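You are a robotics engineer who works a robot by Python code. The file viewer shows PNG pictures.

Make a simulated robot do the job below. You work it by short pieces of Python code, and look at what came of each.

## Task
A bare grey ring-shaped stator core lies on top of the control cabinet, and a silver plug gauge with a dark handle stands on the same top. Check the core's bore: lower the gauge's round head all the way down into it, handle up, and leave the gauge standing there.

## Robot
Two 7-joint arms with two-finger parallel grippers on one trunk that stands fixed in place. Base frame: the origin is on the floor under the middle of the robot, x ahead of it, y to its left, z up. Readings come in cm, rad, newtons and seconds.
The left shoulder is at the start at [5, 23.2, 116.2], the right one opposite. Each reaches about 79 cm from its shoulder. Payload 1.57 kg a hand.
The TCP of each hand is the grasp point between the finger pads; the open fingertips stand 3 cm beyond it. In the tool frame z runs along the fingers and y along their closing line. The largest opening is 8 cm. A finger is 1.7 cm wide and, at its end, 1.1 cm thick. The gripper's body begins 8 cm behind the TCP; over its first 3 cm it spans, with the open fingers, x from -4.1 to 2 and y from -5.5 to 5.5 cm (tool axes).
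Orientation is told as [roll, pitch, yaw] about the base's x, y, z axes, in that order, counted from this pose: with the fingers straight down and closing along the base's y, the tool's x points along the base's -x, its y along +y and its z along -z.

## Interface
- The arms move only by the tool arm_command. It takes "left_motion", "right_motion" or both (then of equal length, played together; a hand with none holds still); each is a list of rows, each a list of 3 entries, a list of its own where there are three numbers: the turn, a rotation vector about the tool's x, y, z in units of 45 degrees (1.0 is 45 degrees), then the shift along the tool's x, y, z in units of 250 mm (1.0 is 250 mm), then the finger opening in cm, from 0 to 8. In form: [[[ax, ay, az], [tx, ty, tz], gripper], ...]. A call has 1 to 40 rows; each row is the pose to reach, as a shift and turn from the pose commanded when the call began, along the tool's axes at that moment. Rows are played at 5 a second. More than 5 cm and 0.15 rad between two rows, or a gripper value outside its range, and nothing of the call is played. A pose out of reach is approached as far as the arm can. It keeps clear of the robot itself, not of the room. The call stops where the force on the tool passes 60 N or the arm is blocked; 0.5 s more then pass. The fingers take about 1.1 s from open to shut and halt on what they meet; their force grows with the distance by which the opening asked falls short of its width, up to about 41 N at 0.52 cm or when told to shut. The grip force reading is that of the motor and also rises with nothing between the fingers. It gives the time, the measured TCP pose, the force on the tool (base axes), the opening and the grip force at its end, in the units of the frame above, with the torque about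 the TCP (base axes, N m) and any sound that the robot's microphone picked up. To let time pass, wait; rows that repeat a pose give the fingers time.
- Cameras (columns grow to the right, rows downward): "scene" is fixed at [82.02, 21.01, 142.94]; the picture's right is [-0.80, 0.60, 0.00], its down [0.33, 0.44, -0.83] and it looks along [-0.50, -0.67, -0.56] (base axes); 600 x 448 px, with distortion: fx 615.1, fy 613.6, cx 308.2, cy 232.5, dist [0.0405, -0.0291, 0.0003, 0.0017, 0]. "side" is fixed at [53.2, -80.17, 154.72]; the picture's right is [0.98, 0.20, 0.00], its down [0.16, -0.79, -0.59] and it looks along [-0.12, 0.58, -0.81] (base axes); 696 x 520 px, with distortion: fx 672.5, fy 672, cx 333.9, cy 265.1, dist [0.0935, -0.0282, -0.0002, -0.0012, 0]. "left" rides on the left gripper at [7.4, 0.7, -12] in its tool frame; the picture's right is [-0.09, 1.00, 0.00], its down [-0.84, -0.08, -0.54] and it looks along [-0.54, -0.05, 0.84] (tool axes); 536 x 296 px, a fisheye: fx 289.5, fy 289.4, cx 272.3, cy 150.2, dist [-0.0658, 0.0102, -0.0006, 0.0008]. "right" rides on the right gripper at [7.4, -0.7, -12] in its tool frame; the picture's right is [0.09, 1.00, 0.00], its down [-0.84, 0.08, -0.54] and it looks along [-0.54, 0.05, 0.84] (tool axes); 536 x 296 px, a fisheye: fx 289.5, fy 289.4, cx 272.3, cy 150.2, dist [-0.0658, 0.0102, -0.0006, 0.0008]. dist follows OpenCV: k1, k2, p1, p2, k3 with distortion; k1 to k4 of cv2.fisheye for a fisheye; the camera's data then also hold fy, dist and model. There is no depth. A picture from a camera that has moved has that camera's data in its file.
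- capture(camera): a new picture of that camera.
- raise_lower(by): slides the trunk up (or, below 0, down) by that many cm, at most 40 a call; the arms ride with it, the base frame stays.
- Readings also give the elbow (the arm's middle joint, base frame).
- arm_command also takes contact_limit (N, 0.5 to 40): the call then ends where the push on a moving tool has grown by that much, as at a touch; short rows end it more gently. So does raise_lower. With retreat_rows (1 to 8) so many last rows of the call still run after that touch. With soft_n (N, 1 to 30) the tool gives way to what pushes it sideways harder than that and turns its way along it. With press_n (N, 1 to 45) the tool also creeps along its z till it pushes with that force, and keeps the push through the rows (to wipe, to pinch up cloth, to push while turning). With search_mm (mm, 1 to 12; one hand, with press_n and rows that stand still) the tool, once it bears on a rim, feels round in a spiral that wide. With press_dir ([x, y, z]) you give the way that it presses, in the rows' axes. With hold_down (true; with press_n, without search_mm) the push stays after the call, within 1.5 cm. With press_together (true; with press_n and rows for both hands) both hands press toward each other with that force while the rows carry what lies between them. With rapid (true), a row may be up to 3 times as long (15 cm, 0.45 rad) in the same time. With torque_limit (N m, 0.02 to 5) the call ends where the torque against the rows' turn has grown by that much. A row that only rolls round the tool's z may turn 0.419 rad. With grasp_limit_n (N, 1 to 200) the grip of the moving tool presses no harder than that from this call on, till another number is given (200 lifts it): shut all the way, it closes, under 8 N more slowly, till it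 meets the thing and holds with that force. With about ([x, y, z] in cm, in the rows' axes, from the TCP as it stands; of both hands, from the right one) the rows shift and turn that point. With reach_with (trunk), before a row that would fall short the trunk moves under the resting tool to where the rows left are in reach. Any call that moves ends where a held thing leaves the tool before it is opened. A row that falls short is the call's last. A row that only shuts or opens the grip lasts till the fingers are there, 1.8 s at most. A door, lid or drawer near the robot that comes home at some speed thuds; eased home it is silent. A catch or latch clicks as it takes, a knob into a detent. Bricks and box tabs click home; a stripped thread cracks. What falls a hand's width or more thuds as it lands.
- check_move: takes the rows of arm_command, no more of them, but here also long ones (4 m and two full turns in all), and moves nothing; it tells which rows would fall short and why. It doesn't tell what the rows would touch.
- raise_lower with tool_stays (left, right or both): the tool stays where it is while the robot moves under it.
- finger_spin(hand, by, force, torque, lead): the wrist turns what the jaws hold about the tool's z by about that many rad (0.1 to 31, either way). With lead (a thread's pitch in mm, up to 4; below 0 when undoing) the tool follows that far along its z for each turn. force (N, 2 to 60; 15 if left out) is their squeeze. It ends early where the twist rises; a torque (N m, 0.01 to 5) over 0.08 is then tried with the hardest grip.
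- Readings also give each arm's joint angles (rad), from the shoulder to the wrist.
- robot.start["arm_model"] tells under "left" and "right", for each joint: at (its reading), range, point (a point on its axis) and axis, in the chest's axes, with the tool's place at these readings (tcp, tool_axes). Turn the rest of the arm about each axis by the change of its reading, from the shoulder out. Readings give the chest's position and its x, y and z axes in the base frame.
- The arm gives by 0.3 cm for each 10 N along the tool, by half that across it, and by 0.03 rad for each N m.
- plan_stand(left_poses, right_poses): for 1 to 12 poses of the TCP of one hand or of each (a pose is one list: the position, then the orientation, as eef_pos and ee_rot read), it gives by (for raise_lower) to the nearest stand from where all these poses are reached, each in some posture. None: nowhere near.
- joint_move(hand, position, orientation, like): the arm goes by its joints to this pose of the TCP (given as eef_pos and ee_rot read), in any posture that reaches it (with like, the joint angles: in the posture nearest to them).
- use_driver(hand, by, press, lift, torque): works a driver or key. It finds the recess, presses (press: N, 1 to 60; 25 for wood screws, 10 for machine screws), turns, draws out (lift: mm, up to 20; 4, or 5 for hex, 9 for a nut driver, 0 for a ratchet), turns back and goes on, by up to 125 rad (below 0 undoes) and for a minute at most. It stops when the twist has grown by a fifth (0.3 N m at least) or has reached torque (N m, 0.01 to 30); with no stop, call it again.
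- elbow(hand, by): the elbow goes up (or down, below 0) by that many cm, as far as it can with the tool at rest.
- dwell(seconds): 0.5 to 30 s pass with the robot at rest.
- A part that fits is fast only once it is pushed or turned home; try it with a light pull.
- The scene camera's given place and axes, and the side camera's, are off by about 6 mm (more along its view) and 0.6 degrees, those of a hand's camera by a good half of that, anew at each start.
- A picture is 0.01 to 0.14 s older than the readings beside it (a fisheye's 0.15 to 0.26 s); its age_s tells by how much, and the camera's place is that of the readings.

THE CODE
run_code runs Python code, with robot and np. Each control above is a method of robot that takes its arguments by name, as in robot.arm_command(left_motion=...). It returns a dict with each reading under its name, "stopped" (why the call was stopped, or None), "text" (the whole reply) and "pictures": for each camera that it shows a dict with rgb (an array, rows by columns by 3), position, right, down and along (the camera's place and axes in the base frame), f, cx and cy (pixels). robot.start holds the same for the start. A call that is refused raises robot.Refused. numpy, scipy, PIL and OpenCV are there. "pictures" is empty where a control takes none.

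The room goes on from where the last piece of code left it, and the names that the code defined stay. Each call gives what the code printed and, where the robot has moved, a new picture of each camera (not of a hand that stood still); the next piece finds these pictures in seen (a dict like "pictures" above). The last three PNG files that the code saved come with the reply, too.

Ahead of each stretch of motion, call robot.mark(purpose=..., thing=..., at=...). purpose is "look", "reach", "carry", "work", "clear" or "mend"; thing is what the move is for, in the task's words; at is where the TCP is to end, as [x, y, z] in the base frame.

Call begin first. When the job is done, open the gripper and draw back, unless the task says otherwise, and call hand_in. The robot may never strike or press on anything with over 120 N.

Request:
begin()

```text
The code runs in /workdir/runs/start0.
clock: 0.0
left_eef_pos: [40.58, -6.28, 113.24]
left_ee_rot: [0.001, 0.001, 0.003]
left_wrist_force: [0.8, -0.3, -0.3]
left_ft_torque: [0.02, -0.02, 0.03]
left_grip_width: 8.0
left_grasp_force: 0.1
left_joint angles: [2.112, -0.037, -1.679, 1.232, -1.019, 1.637, -1.881]
left_elbow: [30.34, 20.08, 131.3]
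right_eef_pos: [26.57, -39.11, 108.98]
right_ee_rot: [0.0, 0.001, 0.0]
right_wrist_force: [1.0, -0.5, 0.5]
right_ft_torque: [-0.02, 0.0, 0.01]
right_grip_width: 8.01
right_grasp_force: 0.1
right_joint angles: [0.449, 2.225, -0.284, 2.189, 2.189, -1.428, 0.328]
right_elbow: [-1.01, -46.91, 132.85]
trunk travel left (down, up): [-33.1, 11.2]
chest position: [0.11, 0.08, 116.23]
chest axes: [[1.0, 0.0, 0.0], [0.0, 1.0, 0.0], [0.0, 0.0, 1.0]]
at 0 s; pictures: scene, right, left, side
```

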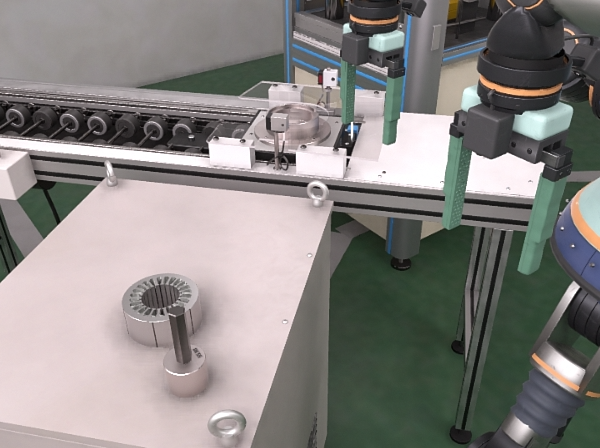

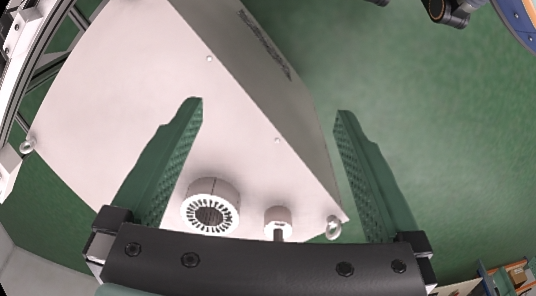

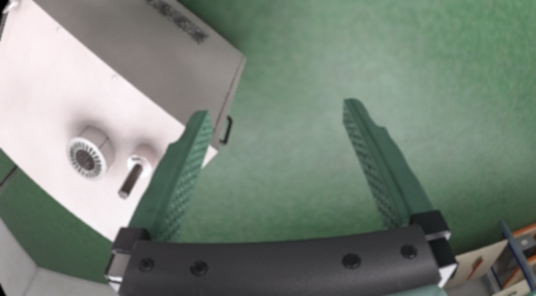

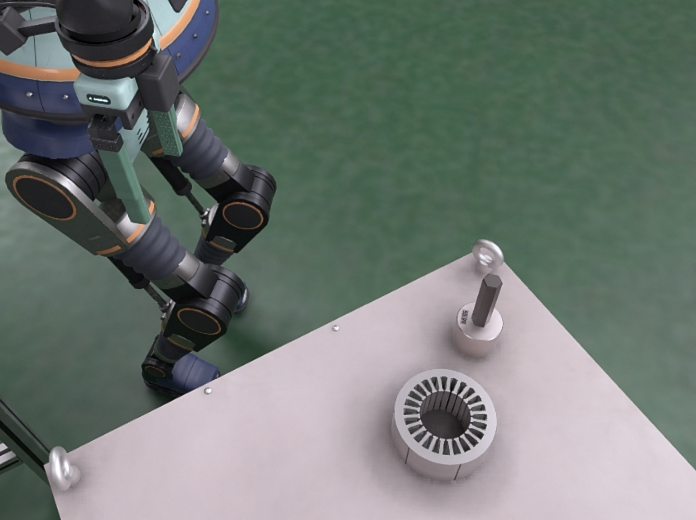

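```python
import cv2, json
from PIL import Image
S=robot.start
print(S.keys())
for k,p in S['pictures'].items():
    print(k,{a:(b if a!='rgb' else b.shape) for a,b in p.items()})
print(S['arm_model'])
P=S['pictures']
def crop(p,box,sc,name):
    im=Image.fromarray(p['rgb']).crop(box); im=im.resize((im.width*sc,im.height*sc),Image.BICUBIC); im.save(name)
crop(P['scene'],(110,260,250,410),7,'a.png')
crop(P['side'],(380,235,520,490),5,'b.png')
crop(P['right'],(170,165,350,250),6,'c.png')
```

```text
dict_keys(['stopped', 'text', 'clock', 'left_eef_pos', 'left_ee_rot', 'left_wrist_force', 'left_ft_torque', 'left_grip_width', 'left_grasp_force', 'left_joint angles', 'left_elbow', 'right_eef_pos', 'right_ee_rot', 'right_wrist_force', 'right_ft_torque', 'right_grip_width', 'right_grasp_force', 'right_joint angles', 'right_elbow', 'trunk travel left (down, up)', 'chest position', 'chest axes', 'pictures', 'arm_model'])
scene {'position': array([ 82.02,  21.01, 142.94]), 'right': array([-0.8005,  0.5994,  0.    ]), 'down': array([ 0.3331,  0.4449, -0.8313]), 'along': array([-0.4983, -0.6654, -0.5558]), 'f': 615.1, 'cx': 308.2, 'cy': 232.5, 'fy': 613.6, 'dist': array([ 0.0405, -0.0291,  0.0003,  0.0017,  0.    ]), 'model': 'radial', 'age_s': 0.032, 'rgb': (448, 600, 3)}
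right {'position': array([ 19.19, -40.  , 121.03]), 'right': array([-9.270e-02,  9.957e-01,  3.000e-04]), 'down': array([0.8374, 0.0778, 0.541 ]), 'along': array([ 0.5386,  0.0504, -0.8411]), 'f': 289.5, 'cx': 272.3, 'cy': 150.2, 'fy': 289.4, 'dist': array([-0.0658,  0.0102, -0.0006,  0.0008]), 'model': 'fisheye', 'age_s': 0.233, 'rgb': (296, 536, 3)}
left {'position': array([ 33.19,  -5.7 , 125.21]), 'right': array([ 9.150e-02,  9.958e-01, -9.000e-04]), 'down': array([ 0.8369, -0.0764,  0.542 ]), 'along': array([ 0.5397, -0.0504, -0.8403]), 'f': 289.5, 'cx': 272.3, 'cy': 150.2, 'fy': 289.4, 'dist': array([-0.0658,  0.0102, -0.0006,  0.0008]), 'model': 'fisheye', 'age_s': 0.163, 'rgb': (296, 536, 3)}
side {'position': array([ 53.2 , -80.17, 154.72]), 'right': array([0.9807, 0.1954, 0.    ]), 'down': array([ 0.1578, -0.7919, -0.5899]), 'along': array([-0.1153,  0.5785, -0.8075]), 'f': 672.5, 'cx': 333.9, 'cy': 265.1, 'fy': 672.0, 'dist': array([ 0.0935, -0.0282, -0.0002, -0.0012,  0.    ]), 'model': 'radial', 'age_s': 0.038, 'rgb': (520, 696, 3)}
{'left': {'at': [2.1122, -0.03665, -1.67813, 1.2329, -1.02014, 1.63642, -1.88164], 'range': [[-1.15192, 2.96706], [-0.40143, 2.56563], [-2.56563, 2.56563], [0.03491, 2.51327], [-2.86234, 2.86234], [-2.00713, 2.00713], [-3.00197, 3.00197]], 'point': [[5.0, 16.77, 0.0], [5.0, 23.21, 0.0], [12.57, 22.88, 4.55], [30.27, 20.14, 14.95], [34.66, 12.07, 16.6], [40.6, -6.33, 17.88], [40.61, -6.33, 12.38]], 'axis': [[0.0, -1.0, 0.0], [-0.5154, 0.0, 0.857], [-0.8564, 0.0367, -0.515], [0.5158, 0.1071, -0.85], [-0.3065, 0.9495, -0.0664], [0.9516, 0.3073, 0.0005], [-0.0008, 0.0007, 1.0]], 'slides': [False, False, False, False, False, False, False], 'tcp': [40.62, -6.35, -3.12], 'tool_axes': [[-1.0, -0.0016, -0.0008], [-0.0015, 1.0, -0.0007], [0.0008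, -0.0007, -1.0]]}, 'right': {'at': [0.44855, 2.22564, -0.28379, 2.18829, 2.18794, -1.42838, 0.32882], 'range': [[-1.15192, 2.96706], [-0.40143, 2.56563], [-2.56563, 2.56563], [0.03491, 2.51327], [-2.86234, 2.86234], [-2.00713, 2.00713], [-3.00197, 3.00197]], 'point': [[5.0, -16.77, 0.0], [5.0, -23.21, 0.0], [2.67, -30.22, 4.85], [-0.86, -46.91, 16.6], [8.37, -45.48, 16.45], [26.52, -39.27, 13.71], [26.52, -39.27, 8.21]], 'axis': [[0.0, -1.0, 0.0], [-0.9011, 0.0, -0.4337], [-0.2642, -0.7931, 0.5488], [-0.0779, 0.5847, 0.8075], [0.9367, 0.3201, -0.1415], [0.3234, -0.9463, -0.0003], [0.0003, 0.0004, -1.0]], 'slides': [False, False, False, False, False, False, False], 'tcp': [26.53, -39.26, -7.29], 'tool_axes': [[-1.0, -0.0004, -0.0003], [-0.0004, 1.0, 0.0004], [0.0003, 0.0004, -1.0]]}}
at 0 s; pictures: a.png, b.png, c.png
```

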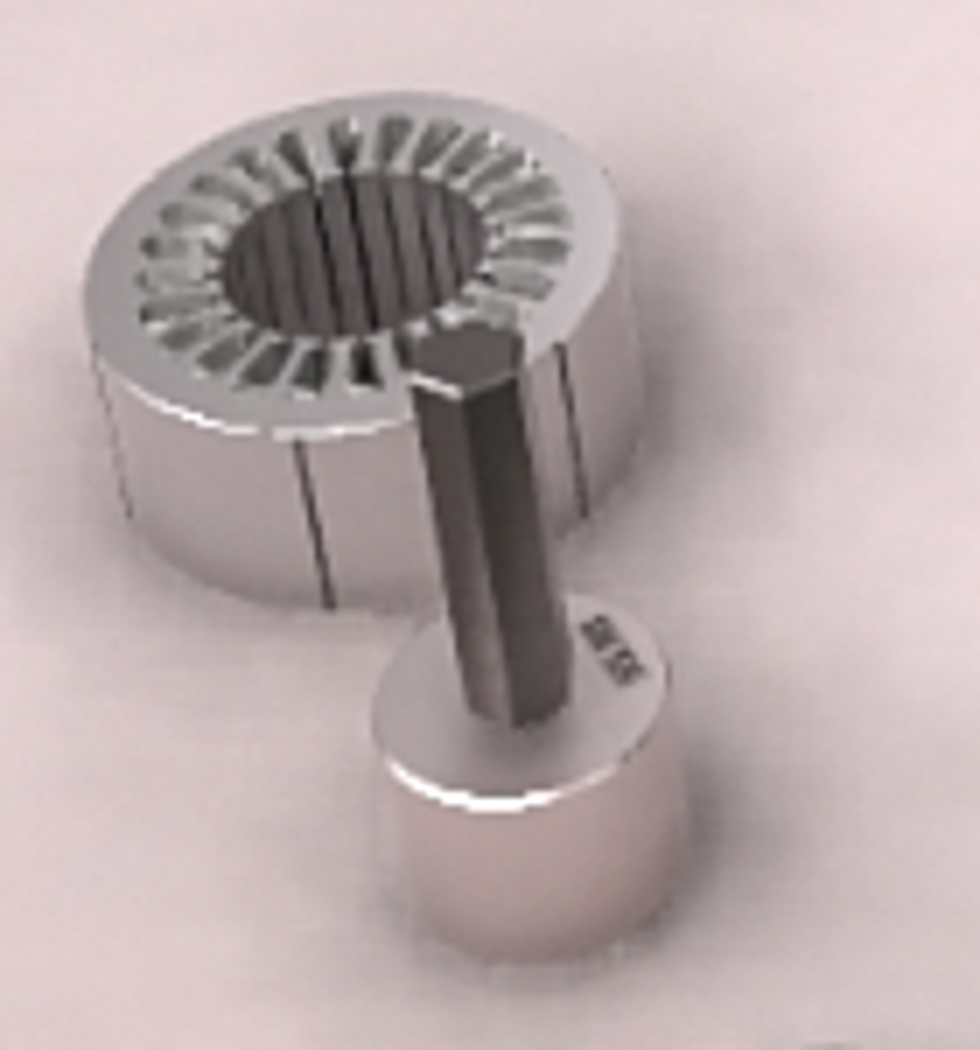

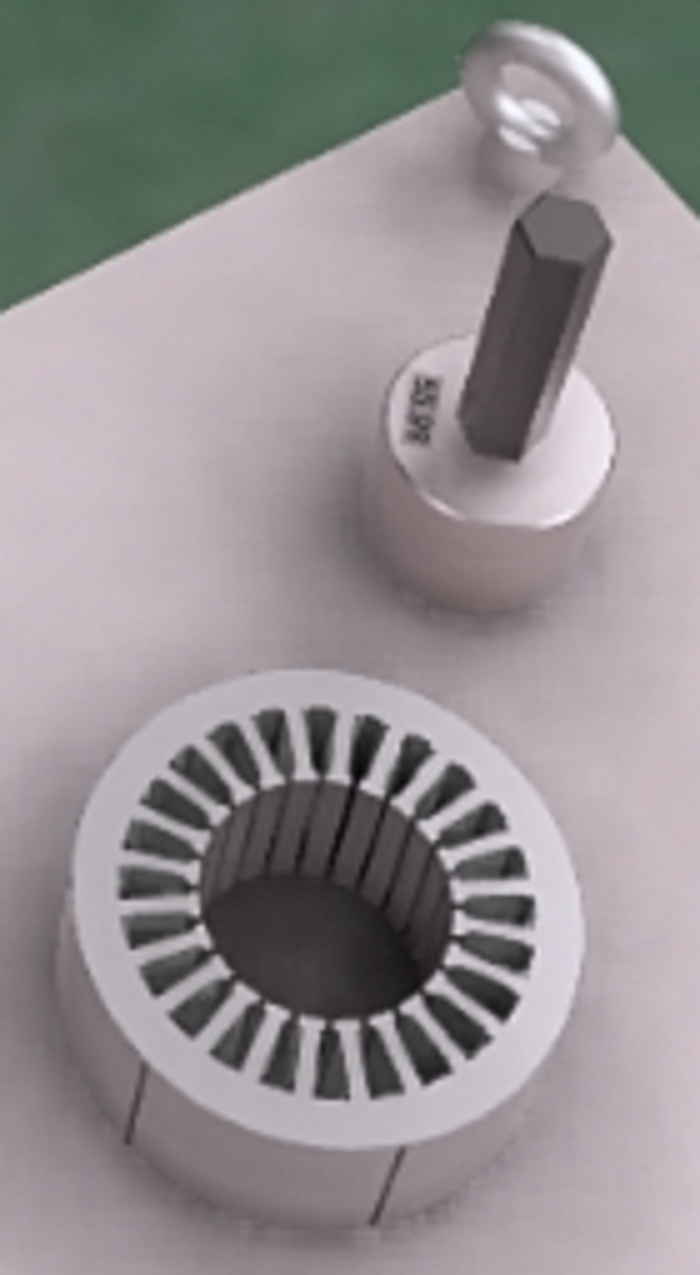

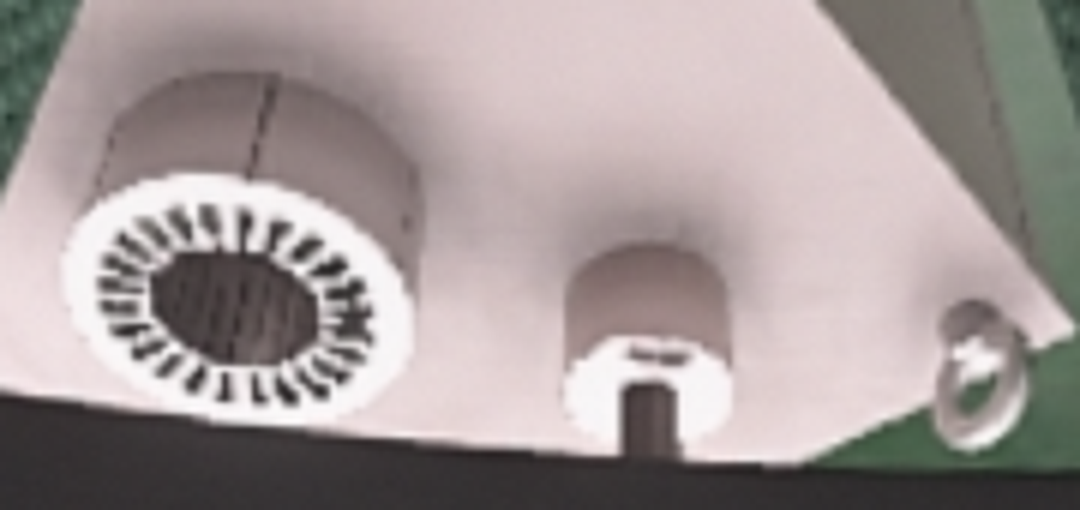

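```python
from scipy.optimize import least_squares
from scipy.spatial.transform import Rotation as Rot
def Kmat(p): return np.array([[p['f'],0,p['cx']],[0,p['fy'],p['cy']],[0,0,1.]])
def Rc(p):
    R=np.array([p['right'],p['down'],p['along']]); u,s,vt=np.linalg.svd(R); return u@vt
def proj(p,X):
    X=np.atleast_2d(np.array(X,float)); Xc=(X-p['position'])@Rc(p).T
    if p['model']=='fisheye':
        uv,_=cv2.fisheye.projectPoints(Xc.reshape(-1,1,3),np.zeros(3),np.zeros(3),Kmat(p),np.array(p['dist'],float))
    else:
        uv,_=cv2.projectPoints(Xc.reshape(-1,1,3),np.zeros(3),np.zeros(3),Kmat(p),np.array(p['dist'],float))
    return uv.reshape(-1,2)
def ray(p,uv):
    uv=np.array(uv,float).reshape(-1,1,2)
    if p['model']=='fisheye': n=cv2.fisheye.undistortPoints(uv,Kmat(p),np.array(p['dist'],float))
    else: n=cv2.undistortPoints(uv,Kmat(p),np.array(p['dist'],float))
    n=n.reshape(-1,2); d=np.c_[n,np.ones(len(n))]@Rc(p); return d/np.linalg.norm(d,axis=1)[:,None]
def tri(obs):
    A=np.zeros((3,3));b=np.zeros(3)
    for p,uv in obs:
        d=ray(p,uv)[0];M=np.eye(3)-np.outer(d,d);A+=M;b+=M@p['position']
    X=np.linalg.solve(A,b)
    return X,[np.round(proj(p,X)[0]-uv,1) for p,uv in obs]
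def onz(p,uv,z):
    d=ray(p,uv); return p['position']+d*((z-p['position'][2])/d[:,2])[:,None]
def uc(box,sc,x,y): return (box[0]+(x+.5)/sc-.5, box[1]+(y+.5)/sc-.5)
A=lambda x,y:uc((110,260),7,x,y); B=lambda x,y:uc((380,235),5,x,y); C=lambda x,y:uc((170,165),6,x,y)
print('bore',tri([(P['scene'],A(354,255)),(P['side'],B(327,900))]))
print('bore',tri([(P['scene'],A(354,255)),(P['side'],B(327,900)),(P['right'],C(236,308)),(P['left'],(85.5,159))]))
print('handle top',tri([(P['scene'],A(467,356)),(P['side'],B(563,228))]))
print('head top',tri([(P['scene'],A(520,698)),(P['side'],B(500,430))]))
print('head top',tri([(P['scene'],A(520,698)),(P['side'],B(500,430)),(P['right'],C(647,393))]))
print('screw',tri([(P['scene'],(284.5,321.5)),(P['side'],(335.5,327.5)),(P['right'],(277,140))]))
print('screw',tri([(P['scene'],(309.5,255)),(P['side'],(208,390.5)),(P['right'],(209,58))]))
crop(P['left'],(55,115,175,210),8,'c.png')
```

```text
bore (array([ 58.42068933, -47.70332477,  85.34738808]), [array([-5.4,  1.4]), array([-6.6, -3.4])])
bore (array([ 58.2444906 , -47.75080799,  84.59896623]), [array([-3.7,  4.7]), array([-9.1, -0.5]), array([1.9, 1.4]), array([-2.1,  1.6])])
handle top (array([ 61.36187706, -34.51004734,  93.29172609]), [array([-5.9,  1.7]), array([-6.1, -2.8])])
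head top (array([ 61.38158657, -34.60294174,  84.91649098]), [array([-6. ,  1.8]), array([-6. , -2.9])])
head top (array([ 61.17902286, -34.85591682,  84.44731107]), [array([-5. ,  2.5]), array([-8.5,  0.6]), array([1.2, 2.4])])
screw (array([ 43.80981286, -36.6949473 ,  80.23711938]), [array([-3. ,  2.3]), array([-7.2,  0.1]), array([1.3, 3. ])])
screw (array([ 30.54627373, -48.07106572,  80.27422011]), [array([-2.5,  1.8]), array([-7. , -1.2]), array([1.2, 2.4])])
at 0 s; pictures: c.png
```

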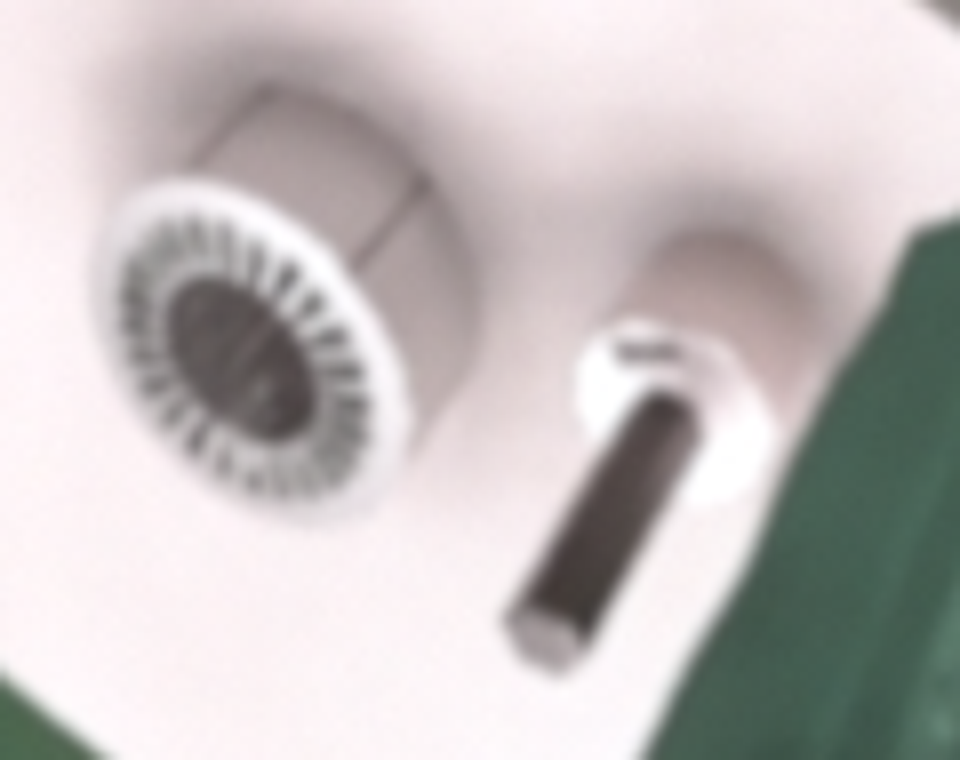

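```python
def Rtool(rot):
    return Rot.from_euler('xyz',rot).as_matrix()@np.diag([-1.,1,-1])
def overlay(p,box,sc,pts,name,lines=()):
    im=Image.fromarray(p['rgb']).crop(box); im=np.array(im.resize((im.width*sc,im.height*sc),Image.BICUBIC))
    f=lambda uv:(int(round((uv[0]-box[0]+.5)*sc-.5)),int(round((uv[1]-box[1]+.5)*sc-.5)))
    for uv in pts: cv2.circle(im,f(uv),2,(255,0,0),-1)
    for L in lines:
        for a,b in zip(L[:-1],L[1:]): cv2.line(im,f(a),f(b),(0,90,255),1,cv2.LINE_AA)
    Image.fromarray(im).save(name)
def tips(h,r=S):
    R=Rtool(r[h+'_ee_rot']);t=np.array(r[h+'_eef_pos'])
    return np.array([t+R@np.array([x,y,3]) for y in(-5.1,-4,4,5.1) for x in(-.85,.85)])
overlay(P['scene'],(325,90,415,160),10,proj(P['scene'],tips('right')),'a.png')
overlay(P['scene'],(430,190,560,290),8,proj(P['scene'],tips('left')),'b.png')
overlay(P['side'],(100,120,210,240),8,proj(P['side'],tips('right')),'c.png')
hv=onz(P['side'],[B(*v) for v in [(548,194),(592,205),(611,240),(581,264),(534,256),(516,221)]],93)
c=hv.mean(0);print(c,np.degrees(np.arctan2(*(hv-c)[:,1::-1].T)),np.linalg.norm(hv-c,axis=1))
```

```text
[ 62.09998063 -34.5988817   93.        ] [ 113.43849628   54.43002098   -3.95701637  -63.36111084 -125.40232533
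  178.03909638] [1.00257581 0.99162042 1.04065037 0.95292603 1.02896475 1.04798231]
at 0 s; pictures: a.png, b.png, c.png
```

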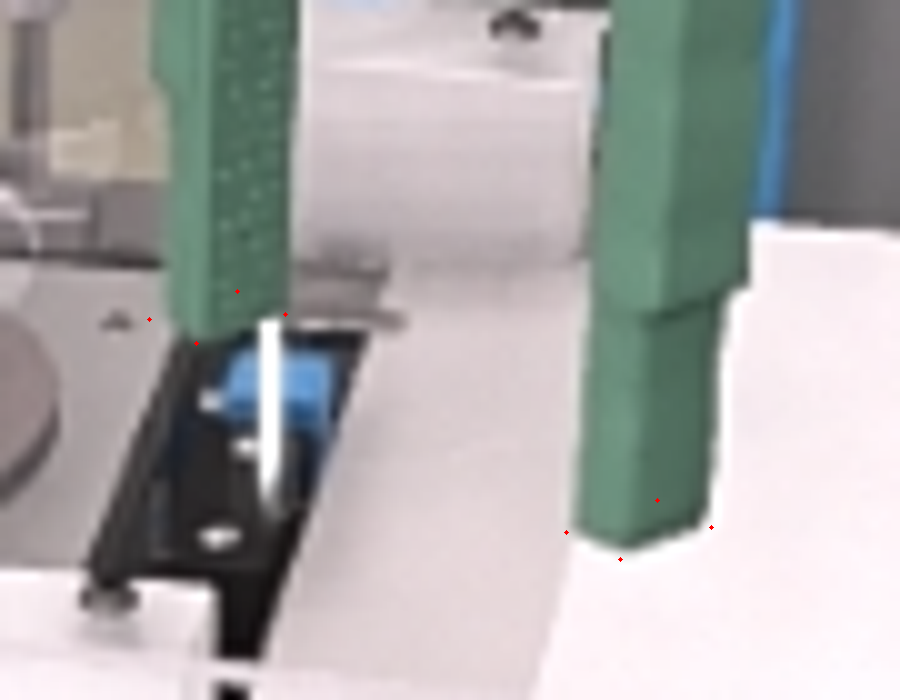

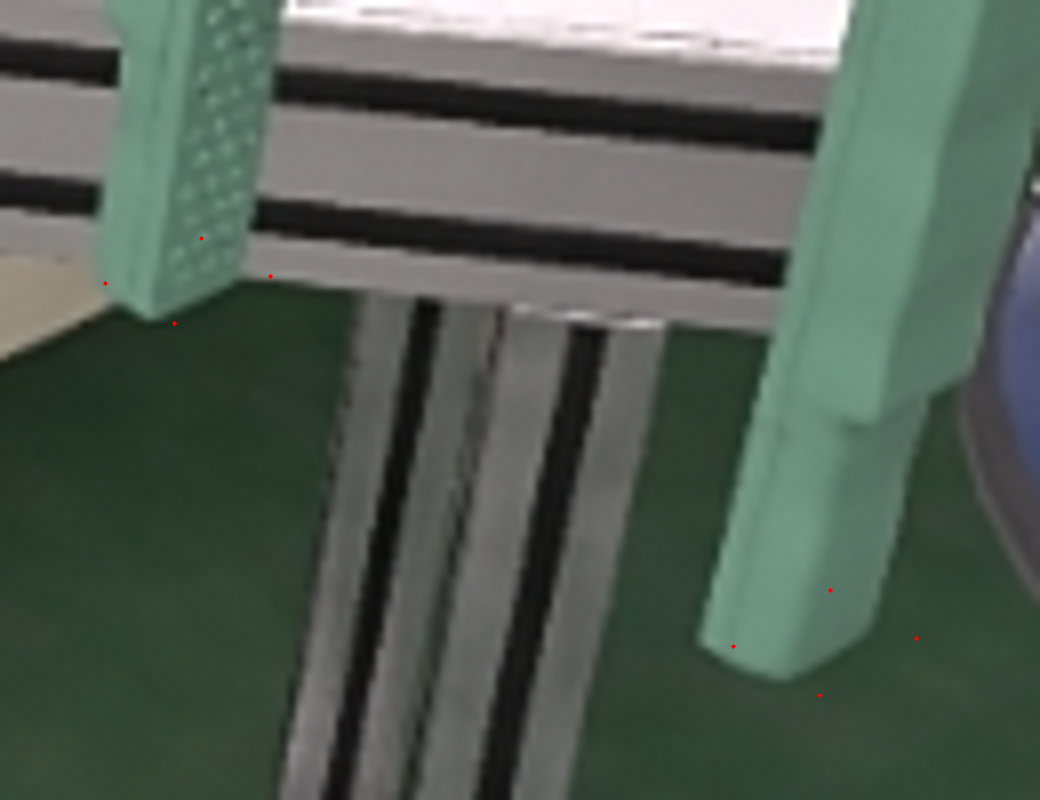

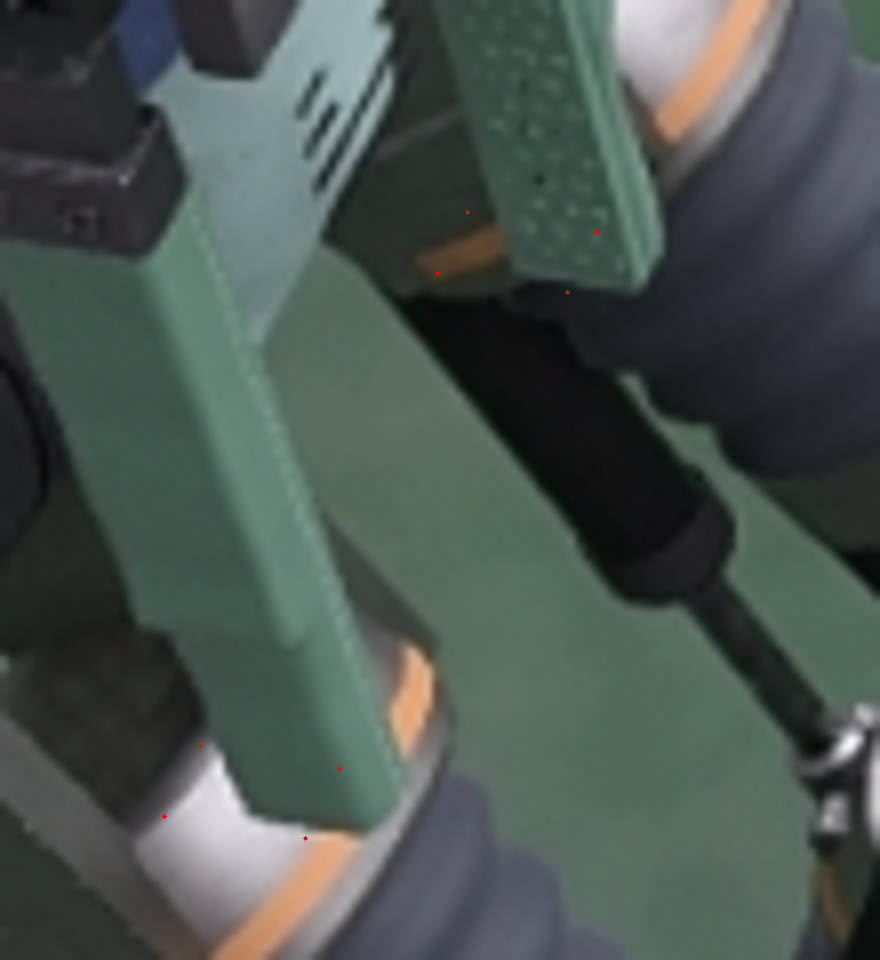

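```python
overlay(P['right'],(170,85,370,145),6,proj(P['right'],tips('right')),'a.png')
overlay(P['left'],(170,85,370,145),6,proj(P['left'],tips('left')),'b.png')
def mosaic(items,name,hw=12,sc=10):
    ims=[]
    for p,(u,v) in items:
        u=int(round(u));v=int(round(v))
        im=Image.fromarray(p['rgb']).crop((u-hw,v-hw,u+hw+1,v+hw+1)); im=np.array(im.resize((im.width*sc,im.height*sc),Image.BICUBIC))
        c=hw*sc+sc//2; cv2.circle(im,(c,c),1,(255,0,0),-1); im[:2]=0; im[:,:2]=0
        ims.append(im)
    while len(ims)%4: ims.append(np.zeros_like(ims[0]))
    Image.fromarray(np.vstack([np.hstack(ims[i:i+4]) for i in range(0,len(ims),4)])).save(name)
mosaic([(P['scene'],(285,321)),(P['side'],(335,327)),(P['right'],(277,140)),(P['left'],(114,76)),
        (P['scene'],(310,255)),(P['side'],(208,390)),(P['right'],(209,58)),(P['left'],(68,27))],'c.png')
```

```text
at 0 s; pictures: a.png, b.png, c.png
```

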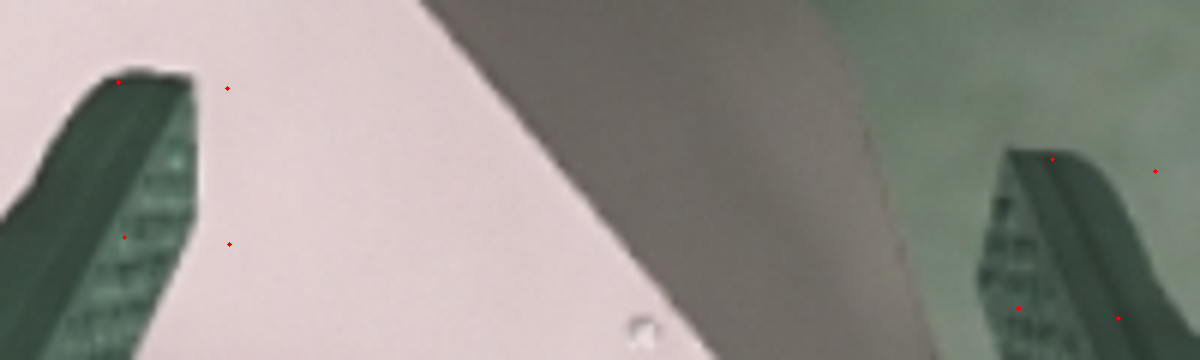

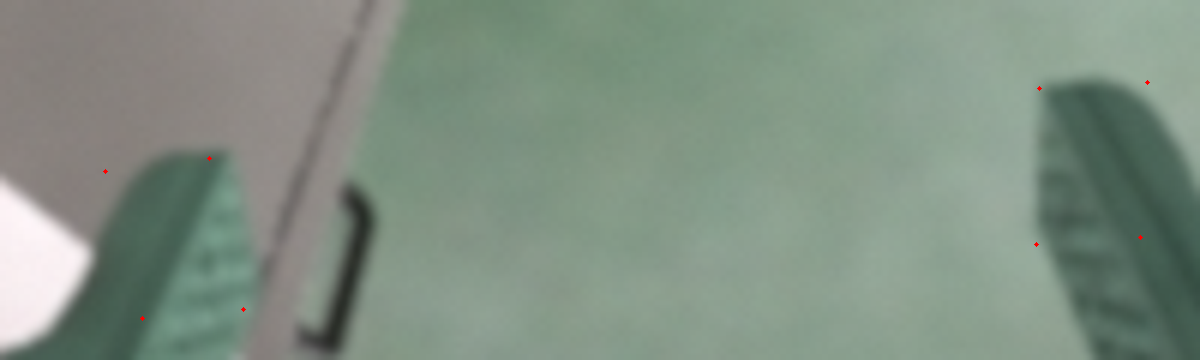

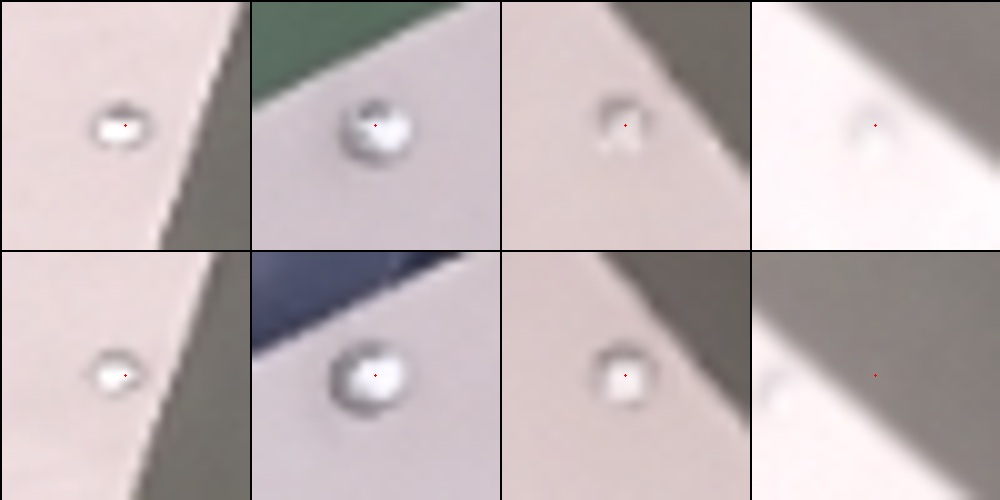

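```python
def corr(p,d):
    # d: shift (camera axes, cm), rotation (camera axes, rad)
    q=dict(p); R=Rc(p); q['position']=p['position']+R.T@d[:3]
    R2=Rot.from_rotvec(d[3:]).as_matrix()@R; q['right'],q['down'],q['along']=R2; return q
def tp(h,x,y,z=3,r=S): return np.array(r[h+'_eef_pos'])+Rtool(r[h+'_ee_rot'])@np.array([x,y,z])
a1=lambda x,y:uc((325,90),10,x,y); b1=lambda x,y:uc((430,190),8,x,y); c1=lambda x,y:uc((100,120),8,x,y); h1=lambda x,y:uc((170,85),6,x,y); Lc=lambda x,y:uc((55,115),8,x,y)
w=.78
known=[('scene',tp('right',-w,-4),a1(207,343)),('scene',tp('right',-w,4),a1(575,532)),
('scene',tp('left',-w,-4),b1(150,321)),('scene',tp('left',w,-4),b1(243,276)),('scene',tp('left',-w,4),b1(700,642)),
('side',tp('right',w,4),c1(512,273)),('side',tp('right',-w,4),c1(640,292)),('side',tp('right',-w,-4),c1(405,768)),
('right',tp('right',w,-4),h1(195,75)),('right',tp('right',-w,-4),h1(198,217)),('right',tp('right',w,4),h1(1008,148)),('right',tp('right',-w,4),h1(977,283)),
('left',tp('left',w,-4),h1(228,150)),('left',tp('left',w,4),h1(1040,85)),('left',tp('left',-w,4),h1(1037,225))]
free={'bore':[('scene',A(354,255)),('side',B(327,900)),('right',C(236,308)),('left',Lc(243,358))],
'htop':[('scene',A(467,356)),('side',B(563,229)),('left',Lc(546,640))],
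'head':[('scene',A(520,698)),('side',B(500,430)),('right',C(647,393)),('left',Lc(675,412))],
's1':[('scene',(284.4,321.2)),('side',(335.1,327.6)),('right',(276.7,139.9)),('left',(114,76.5))],
's2':[('scene',(309.1,254.8)),('side',(207.3,390.3)),('right',(209,58.1)),('left',(58.7,28.7))]}
cams=['scene','side','right','left']; names=list(free)
sig={'scene':[.4,.4,.8,.007,.007,.007],'side':[.4,.4,.8,.007,.007,.007],'right':[.22,.22,.35,.004,.004,.004],'left':[.22,.22,.35,.004,.004,.004]}
def res(x):
    Q={c:corr(P[c],x[6*i:6*i+6]) for i,c in enumerate(cams)}
    r=[x[6*i:6*i+6]/sig[c] for i,c in enumerate(cams)]
    for c,X,uv in known: r.append((proj(Q[c],X)[0]-uv)/1.0)
    for j,n in enumerate(names):
        for c,uv in free[n]: r.append((proj(Q[c],x[24+3*j:27+3*j])[0]-uv)/.4)
    r.append((x[27:29]-x[30:32])/.02); r.append([(x[35]-x[38])/.02])
    return np.concatenate(r)
x0=np.r_[np.zeros(24),np.concatenate([tri([(P[c],uv) for c,uv in free[n]])[0] for n in names])]
o=least_squares(res,x0); print(o.cost); sd=np.sqrt(np.diag(np.linalg.inv(o.jac.T@o.jac)))
D={c:o.x[6*i:6*i+6] for i,c in enumerate(cams)}
np.set_printoptions(precision=3,suppress=True,linewidth=160)
for c in cams: print(c,D[c])
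for j,n in enumerate(names): print(n,o.x[24+3*j:27+3*j],sd[24+3*j:27+3*j])
print(o.fun[24:])
Q={c:corr(P[c],D[c]) for c in cams}
bore=o.x[24:27];htop=o.x[27:30];head=o.x[30:33]
def circ(c,r,z=None,n=72):
    t=np.linspace(0,2*np.pi,n+1); return np.c_[c[0]+r*np.cos(t),c[1]+r*np.sin(t),np.full(n+1,c[2] if z is None else z)]
print('bore r',np.linalg.norm(onz(Q['side'],[B(200,890),B(455,915),B(318,780),B(335,1019)],bore[2])-bore,axis=1))
print('core r',np.linalg.norm(onz(Q['side'],[B(73,880),B(584,935),B(310,669),B(350,1149)],bore[2])-bore,axis=1))
print('head r',np.linalg.norm(onz(Q['side'],[B(384,420),B(618,440),B(510,529)],head[2])-head,axis=1))
hv=onz(Q['side'],[B(*v) for v in [(548,194),(592,205),(611,240),(581,264),(534,256),(516,221)]],htop[2])
c=hv.mean(0);print(c,np.degrees(np.arctan2(*(hv-c)[:,1::-1].T)),np.linalg.norm(hv-c,axis=1))
# seam lines give the core's height
for cam,a,b in [('scene',A(297,436),A(331,609)),('side',B(403,1147),B(373,1225)),('right',C(250,180),C(274,75))]:
    t=onz(Q[cam],a,bore[2])[0]; zs=np.linspace(76,83,701); e=[np.linalg.norm(proj(Q[cam],[t[0],t[1],z])[0]-b) for z in zs]; print(cam,t,zs[np.argmin(e)],min(e))
for pitch in (0,-.2,-.35,-.5,-.8):
    print(pitch,robot.plan_stand(right_poses=[[htop[0],htop[1],z,0,pitch,-.07] for z in(89,96)]+[[bore[0],bore[1],z,0,pitch,-.07] for z in(89,96)])['text'])
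```

```text
12.666123590085423
scene [ 0.132 -0.297 -1.215  0.006  0.002  0.004]
side [-0.502  0.053  0.597 -0.002  0.007  0.001]
right [ 0.334  0.221 -0.287 -0.    -0.003  0.002]
left [-0.018  0.2   -0.377 -0.002  0.005  0.003]
bore [ 58.076 -47.651  84.842] [0.109 0.113 0.142]
htop [ 60.959 -34.52   92.82 ] [0.11  0.099 0.111]
head [ 60.963 -34.521  84.331] [0.111 0.099 0.138]
s1 [ 43.531 -36.489  80.117] [0.084 0.086 0.129]
s2 [ 30.309 -47.963  80.118] [0.08  0.092 0.129]
[-0.147 -0.431 -0.596 -0.355  0.82  -0.141  0.074  0.261 -0.161 -0.314  0.05  -0.011 -0.988 -0.101 -0.135  0.067  0.393  0.422  0.2    0.242 -0.243 -0.131
  0.002  0.013  0.415  0.18  -0.073 -0.029  0.039  0.102 -0.109  0.213 -0.289 -0.197 -0.7    0.334  0.528 -0.047  0.004  0.061  0.512  0.083 -0.366 -0.217
 -0.187 -0.479 -0.349  0.194  0.831 -0.23   0.424  0.056  0.184  0.161 -0.196  0.222  0.391  0.271 -0.425  0.238  0.071  0.528  0.658 -0.227 -0.411 -0.616
 -0.863 -0.248 -0.163  0.082 -0.032]
bore r [2.746 2.77  2.837 2.699]
core r [5.522 5.522 5.597 5.491]
head r [2.753 2.812 2.73 ]
[ 60.952 -34.54   92.82 ] [ 113.647   54.669   -3.902  -63.161 -125.158  178.096] [0.999 0.985 1.034 0.95  1.022 1.042]
scene [ 61.426 -43.159  84.842] 80.04 0.2516561440058749
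side [ 60.17  -52.777  84.842] 80.1 0.18014271309777086
right [ 52.594 -46.91   84.842] 79.95 0.2624243888851811
0 by: None
-0.2 by: 0.0
-0.35 by: 0.0
-0.5 by: 0.0
-0.8 by: 0.0
at 0 s; pictures: scene, side
```

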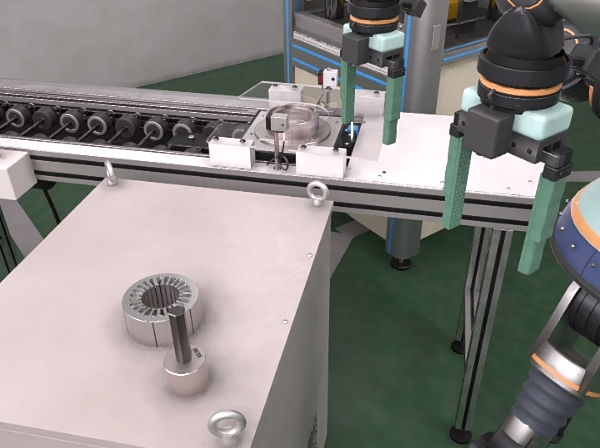

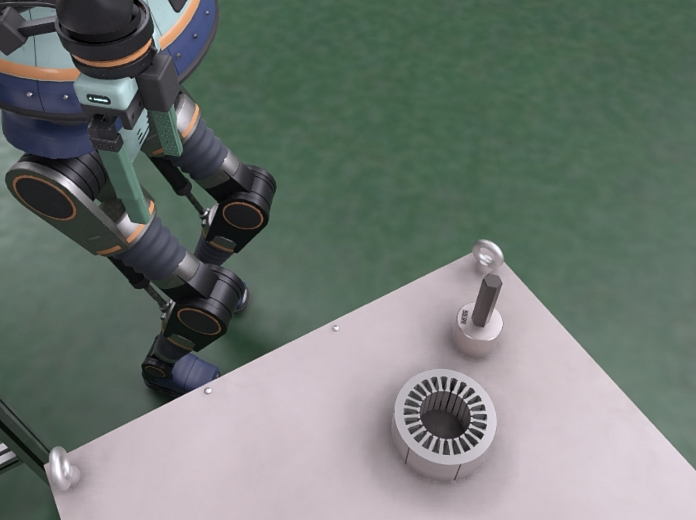

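```python
cmd={'p':np.array(S['right_eef_pos']),'R':Rtool(S['right_ee_rot'])}
def rows_of(ps,Rs,gs):
    R0,p0=cmd['R'],cmd['p']
    return [[(Rot.from_matrix(R0.T@R).as_rotvec()/(np.pi/4)).tolist(),(R0.T@(np.array(p)-p0)/25).tolist(),float(g)] for p,R,g in zip(ps,Rs,gs)]
def bez(cp,s):
    cp=[np.array(c,float) for c in cp]
    while len(cp)>1: cp=[a*(1-s)+b*s for a,b in zip(cp[:-1],cp[1:])]
    return cp[0]
def path(cps,R1,g0,g1,n):
    ss=[(1-np.cos(np.pi*(i+1)/n))/2 for i in range(n)]
    rv=Rot.from_matrix(cmd['R'].T@R1).as_rotvec()
    return [bez([cmd['p']]+list(cps),s) for s in ss],[cmd['R']@Rot.from_rotvec(rv*s).as_matrix() for s in ss],[g0+(g1-g0)*s for s in ss]
def play(pl,**k):
    r=robot.arm_command(right_motion=rows_of(*pl),**k)
    cmd['p']=np.array(pl[0][-1]);cmd['R']=pl[1][-1]
    print('\n'.join(l for l in r['text'].split('\n') if not l.startswith('left') and not l.startswith('chest axes')), r['stopped']); return r
Rg=Rtool([0,-.3,np.radians(-4.3)]); pg=np.array([htop[0],htop[1],89.3])
pre=pg-Rg[:,2]*6.5
pl=path([[42,-36.5,108],pre-Rg[:,2]*7],Rg,8,5,16)
print(pre,robot.check_move(right_motion=rows_of(*pl))['text'])
ps=pl[0]+[pg,pg+[0,0,7],np.array([bore[0],bore[1],96.3]),np.array([bore[0],bore[1],89])]
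print(robot.check_move(right_motion=rows_of(ps,pl[1]+[Rg]*4,pl[2]+[5]*4))['text'])
print(np.linalg.norm(np.diff(pl[0],axis=0),axis=1))
```

```text
[ 59.044 -34.376  95.51 ] every row is in reach
right hand would fall short: row 17, 18, 20 (row 17: joint 1, 2 at its end (1 is at the shoulder); short by 2.7 cm and 0.0 rad; another posture of the arm reaches the last pose; with reach_with the robot looks for a place from which the rows are in reach)
[0.892 1.448 1.948 2.374 2.711 2.946 3.072 3.082 2.976 2.756 2.427 2.001 1.493 0.922 0.312]
at 0 s; pictures: scene, side
```

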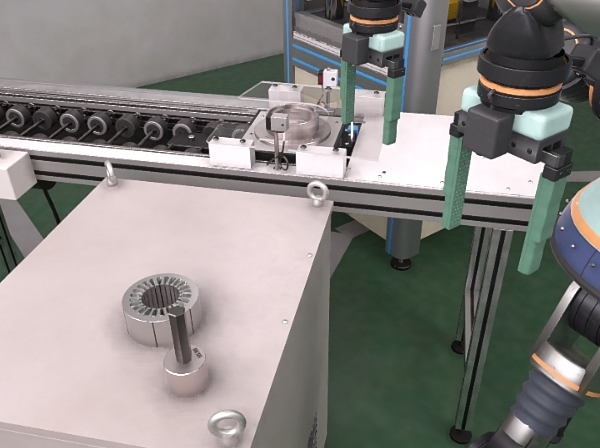

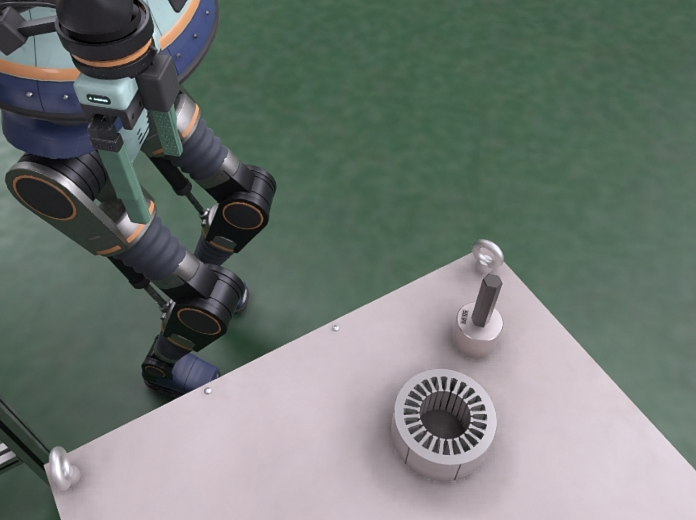

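```python
M=S['arm_model']['right']; q0=np.array(M['at']); rng=np.array(M['range'])
def fk(q,chest=np.array(S['chest position'])):
    R=np.eye(3);t=np.zeros(3);pts=[]
    for i in range(7):
        a=np.array(M['axis'][i]);a/=np.linalg.norm(a);p=np.array(M['point'][i]);pts.append(R@p+t+chest)
        Ri=Rot.from_rotvec(a*(q[i]-q0[i])).as_matrix(); t=R@(p-Ri@p)+t; R=R@Ri
    return R@np.array(M['tcp'])+t+chest,R@np.array(M['tool_axes']).T,np.array(pts)
def ik(p,R,qi,chest=np.array(S['chest position']),wq=.05):
    def f(q):
        a,b,_=fk(q,chest); return np.r_[a-p,30*Rot.from_matrix(b.T@R).as_rotvec(),wq*(q-qi)]
    o=least_squares(f,np.clip(qi,rng[:,0]+1e-3,rng[:,1]-1e-3),bounds=(rng[:,0],rng[:,1])); return o.x,np.linalg.norm(o.fun[:6])
for pitch in(-.4,-.5,-.6,-.7,-.8,-1.0,-1.2):
    R_=Rtool([0,pitch,np.radians(-4.3)]); pre_=pg-R_[:,2]*6.5
    pl=path([[42,-36.5,108],pre_-R_[:,2]*7],R_,8,5,16)
    ps=pl[0]+[pg,pg+[0,0,7],np.array([bore[0],bore[1],96.3]),np.array([bore[0],bore[1],88.5])]
    print(pitch,robot.check_move(right_motion=rows_of(ps,pl[1]+[R_]*4,pl[2]+[5]*4))['text'])
for qi in ([1.3,.5,0,.9,1.5,-1,0],[1.6,.6,-1.5,.9,0,1.2,0],[1.6,.6,1.5,.9,1.5,-1.2,0],[1.2,.6,1.,.9,2,-1.2,0],[-1.1,2.5,-1,.9,1.5,-1,0]):
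    for tgt in (pre,pg,np.array([bore[0],bore[1],89])):
        q,e=ik(tgt,Rg,np.array(qi,float)); print(q,round(e,3),fk(q)[2][3])
    print()
```

```text
-0.4 right hand would fall short: row 17 (row 17: joint 1, 2 at its end (1 is at the shoulder); short by 0.8 cm and 0.0 rad; another posture of the arm reaches the last pose; with reach_with the robot looks for a place from which the rows are in reach)
-0.5 every row is in reach
-0.6 every row is in reach
-0.7 every row is in reach
-0.8 every row is in reach
-1.0 every row is in reach
-1.2 right hand would fall short: row 17, 20 (row 17: joint 1, 2 at its end (1 is at the shoulder); short by 3.4 cm and 0.0 rad; another posture of the arm reaches the last pose; with reach_with the robot looks for a place from which the rows are in reach)
[ 1.063  0.669 -0.662  1.275  0.877 -1.671  0.355] 0.0 [ 26.73  -40.446 106.015]
[ 1.006  0.6   -0.678  1.114  0.816 -1.511  0.291] 0.0 [ 27.067 -38.736 104.15 ]
[ 0.971  0.79  -0.577  0.974  0.926 -1.439 -0.007] 0.0 [ 23.809 -43.281 105.467]

[ 1.63   0.845 -1.692  1.275  1.481 -1.247  0.53 ] 0.0 [ 26.115 -43.851 117.236]
[ 1.461  0.761 -1.622  1.114  1.419 -1.151  0.469] 0.0 [ 27.659 -42.008 113.64 ]
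[ 1.377  0.948 -1.491  0.974  1.489 -1.145  0.109] 0.0 [ 23.584 -45.898 112.781]

[ 0.92   0.373 -0.137  1.275  0.377 -1.867  0.081] 0.0 [ 28.208 -33.602 101.116]
[ 0.873  0.298 -0.075  1.114  0.271 -1.685  0.004] 0.0 [ 28.007 -31.633  99.647]
[ 0.877  0.499  0.071  0.974  0.349 -1.625 -0.256] 0.0 [ 26.215 -37.353 101.268]

[ 0.977  0.552 -0.423  1.275  0.675 -1.77   0.253] 0.0 [ 27.273 -37.884 103.474]
[ 0.924  0.484 -0.413  1.114  0.598 -1.601  0.184] 0.0 [ 27.306 -36.143 101.753]
[ 0.901  0.677 -0.29   0.974  0.695 -1.532 -0.096] 0.0 [ 24.57  -41.142 103.25 ]

[-1.018  2.566  0.466  1.275  2.204 -0.792  0.383] 0.0 [ 27.49  -38.417 127.935]
[-1.152  2.566  0.477  1.237  2.164 -0.671  0.396] 1.752 [ 28.855 -38.402 124.862]
[-1.152  2.552  0.083  1.022  2.862 -0.649 -0.285] 0.523 [ 28.374 -39.362 124.41 ]
at 0 s; pictures: scene, side
```

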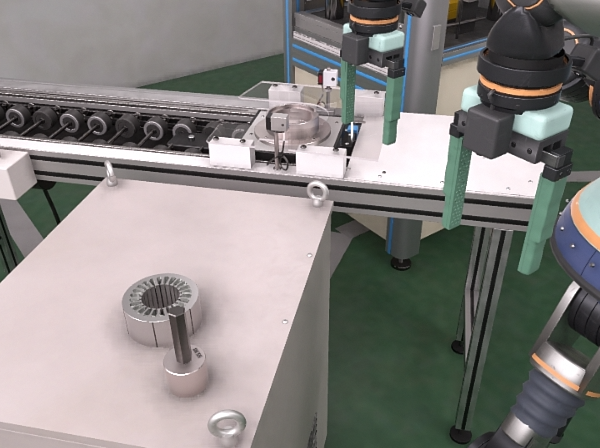

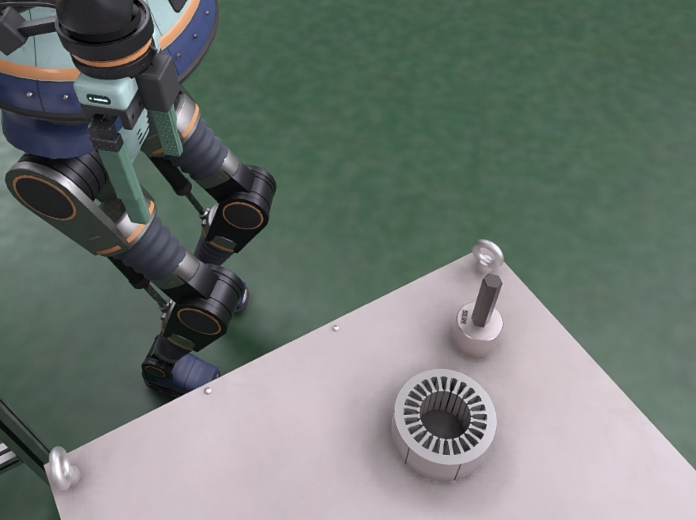

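```python
for qi in ([1.63,.845,-1.692,1.275,1.481,-1.247,.53],[1.9,.75,-2.1,1.275,1.8,-1.1,.53],[1.35,.8,-1.2,1.275,1.2,-1.4,.5]):
    q1,e=ik(pre,Rg,np.array(qi)); print(q1,e)
    for s in np.linspace(0,1,11):
        a,b,pts=fk(q0+(q1-q0)*s); print(round(s,1),a,b[:,2],b[:,1],pts[3])
ch=np.array(S['chest position'])-[0,0,10]
for tgt in (pre,pg,np.array([bore[0],bore[1],94]),np.array([bore[0],bore[1],89])):
    q,e=ik(tgt,Rg,np.array([-.9,2.4,0,1.1,2.2,-.9,0]),ch); print(q,round(e,3))
```

```text
[ 1.63   0.845 -1.692  1.275  1.481 -1.247  0.53 ] 8.227412834594667e-08
0.0 [ 26.64 -39.18 108.94] [ 0.  0. -1.] [-0.  1.  0.] [ -0.75 -46.83 132.83]
0.1 [ 29.093 -41.317 107.624] [ 0.09   0.1   -0.991] [0.088 0.99  0.108] [ -0.784 -49.143 128.887]
0.2 [ 31.688 -42.883 105.622] [ 0.156  0.182 -0.971] [0.151 0.967 0.205] [  0.156 -50.892 124.967]
0.3 [ 34.546 -43.645 103.142] [ 0.199  0.245 -0.949] [0.192 0.94  0.283] [  2.019 -52.044 121.332]
0.4 [ 37.695 -43.509 100.476] [ 0.221  0.289 -0.931] [0.213 0.918 0.336] [  4.691 -52.583 118.214]
0.5 [ 41.079 -42.543  97.933] [ 0.226  0.311 -0.923] [0.218 0.907 0.359] [  8.001 -52.508 115.811]
0.6 [ 44.601 -40.951  95.786] [ 0.222  0.306 -0.926] [0.208 0.913 0.352] [ 11.735 -51.832 114.262]
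0.7 [ 48.175 -39.035  94.264] [ 0.217  0.272 -0.938] [0.184 0.932 0.313] [ 15.654 -50.584 113.647]
0.8 [ 51.763 -37.126  93.565] [ 0.221  0.205 -0.953] [0.15  0.959 0.241] [ 19.511 -48.803 113.981]
0.9 [ 55.378 -35.514  93.897] [ 0.245  0.106 -0.964] [0.11  0.985 0.136] [ 23.069 -46.54  115.212]
1.0 [ 59.044 -34.376  95.51 ] [ 0.295 -0.022 -0.955] [0.075 0.997 0.   ] [ 26.115 -43.851 117.235]
[ 1.884  0.782 -2.136  1.275  1.738 -1.055  0.522] 1.3153427176074013e-05
0.0 [ 26.64 -39.18 108.94] [ 0.  0. -1.] [-0.  1.  0.] [ -0.75 -46.83 132.83]
0.1 [ 28.966 -40.91  107.098] [ 0.091  0.145 -0.985] [0.105 0.983 0.154] [ -1.005 -49.268 128.517]
0.2 [ 31.586 -41.827 104.551] [ 0.156  0.263 -0.952] [0.173 0.942 0.289] [ -0.032 -51.066 124.276]
0.3 [ 34.568 -41.712 101.597] [ 0.194  0.355 -0.915] [0.212 0.895 0.392] [  2.085 -52.189 120.471]
0.4 [ 37.84 -40.58  98.6 ] [ 0.205  0.416 -0.886] [0.228 0.86  0.457] [  5.155 -52.628 117.424]
0.5 [ 41.252 -38.688  95.884] [ 0.196  0.445 -0.874] [0.227 0.846 0.482] [  8.909 -52.395 115.378]
0.6 [ 44.668 -36.488  93.697] [ 0.18   0.435 -0.882] [0.21  0.859 0.467] [ 13.022 -51.519 114.487]
0.7 [ 48.053 -34.53   92.245] [ 0.169  0.384 -0.908] [0.179 0.894 0.411] [ 17.148 -50.049 114.801]
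0.8 [ 51.496 -33.333  91.781] [ 0.177  0.289 -0.941] [0.139 0.939 0.314] [ 20.95  -48.043 116.27 ]
0.9 [ 55.142 -33.253  92.689] [ 0.218  0.151 -0.964] [0.099 0.979 0.175] [ 24.129 -45.569 118.752]
1.0 [ 59.044 -34.376  95.51 ] [ 0.295 -0.022 -0.955] [0.075 0.997 0.   ] [ 26.442 -42.697 122.032]
[ 1.342  0.822 -1.208  1.275  1.224 -1.443  0.485] 5.0986156302395375e-06
0.0 [ 26.64 -39.18 108.94] [ 0.  0. -1.] [-0.  1.  0.] [ -0.75 -46.83 132.83]
0.1 [ 29.348 -41.504 108.065] [ 0.089  0.062 -0.994] [0.06  0.996 0.067] [ -0.393 -49.132 129.084]
0.2 [ 32.092 -43.43  106.585] [ 0.157  0.112 -0.981] [0.108 0.986 0.13 ] [  0.729 -50.877 125.314]
0.3 [ 34.993 -44.734 104.617] [ 0.205  0.151 -0.967] [0.144 0.973 0.182] [  2.585 -52.03  121.708]
0.4 [ 38.113 -45.266 102.362] [ 0.235  0.178 -0.956] [0.167 0.961 0.22 ] [  5.101 -52.57  118.441]
0.5 [ 41.45  -44.968 100.061] [ 0.25   0.191 -0.949] [0.178 0.954 0.239] [  8.167 -52.489 115.665]
0.6 [ 44.953 -43.874  97.961] [ 0.255  0.189 -0.948] [0.177 0.955 0.238] [ 11.639 -51.792 113.503]
0.7 [ 48.542 -42.096  96.285] [ 0.255  0.168 -0.952] [0.165 0.963 0.214] [ 15.352 -50.5   112.039]
0.8 [ 52.132 -39.801  95.22 ] [ 0.257  0.126 -0.958] [0.141 0.976 0.166] [ 19.127 -48.644 111.317]
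0.9 [ 55.65  -37.172  94.919] [ 0.268  0.062 -0.961] [0.11  0.989 0.095] [ 22.781 -46.269 111.34 ]
1.0 [ 59.044 -34.376  95.51 ] [ 0.295 -0.022 -0.955] [0.075 0.997 0.   ] [ 26.139 -43.428 112.066]
[-0.853  2.566  0.518  1.218  2.258 -1.024  0.323] 0.0
[-1.038  2.566  0.587  1.141  2.19  -0.943  0.332] 0.0
[-0.898  2.453  0.325  0.966  2.474 -1.038 -0.1  ] 0.0
[-0.98   2.432  0.329  1.009  2.46  -0.924 -0.088] 0.0
at 0 s; pictures: none, as the robot has not moved
```

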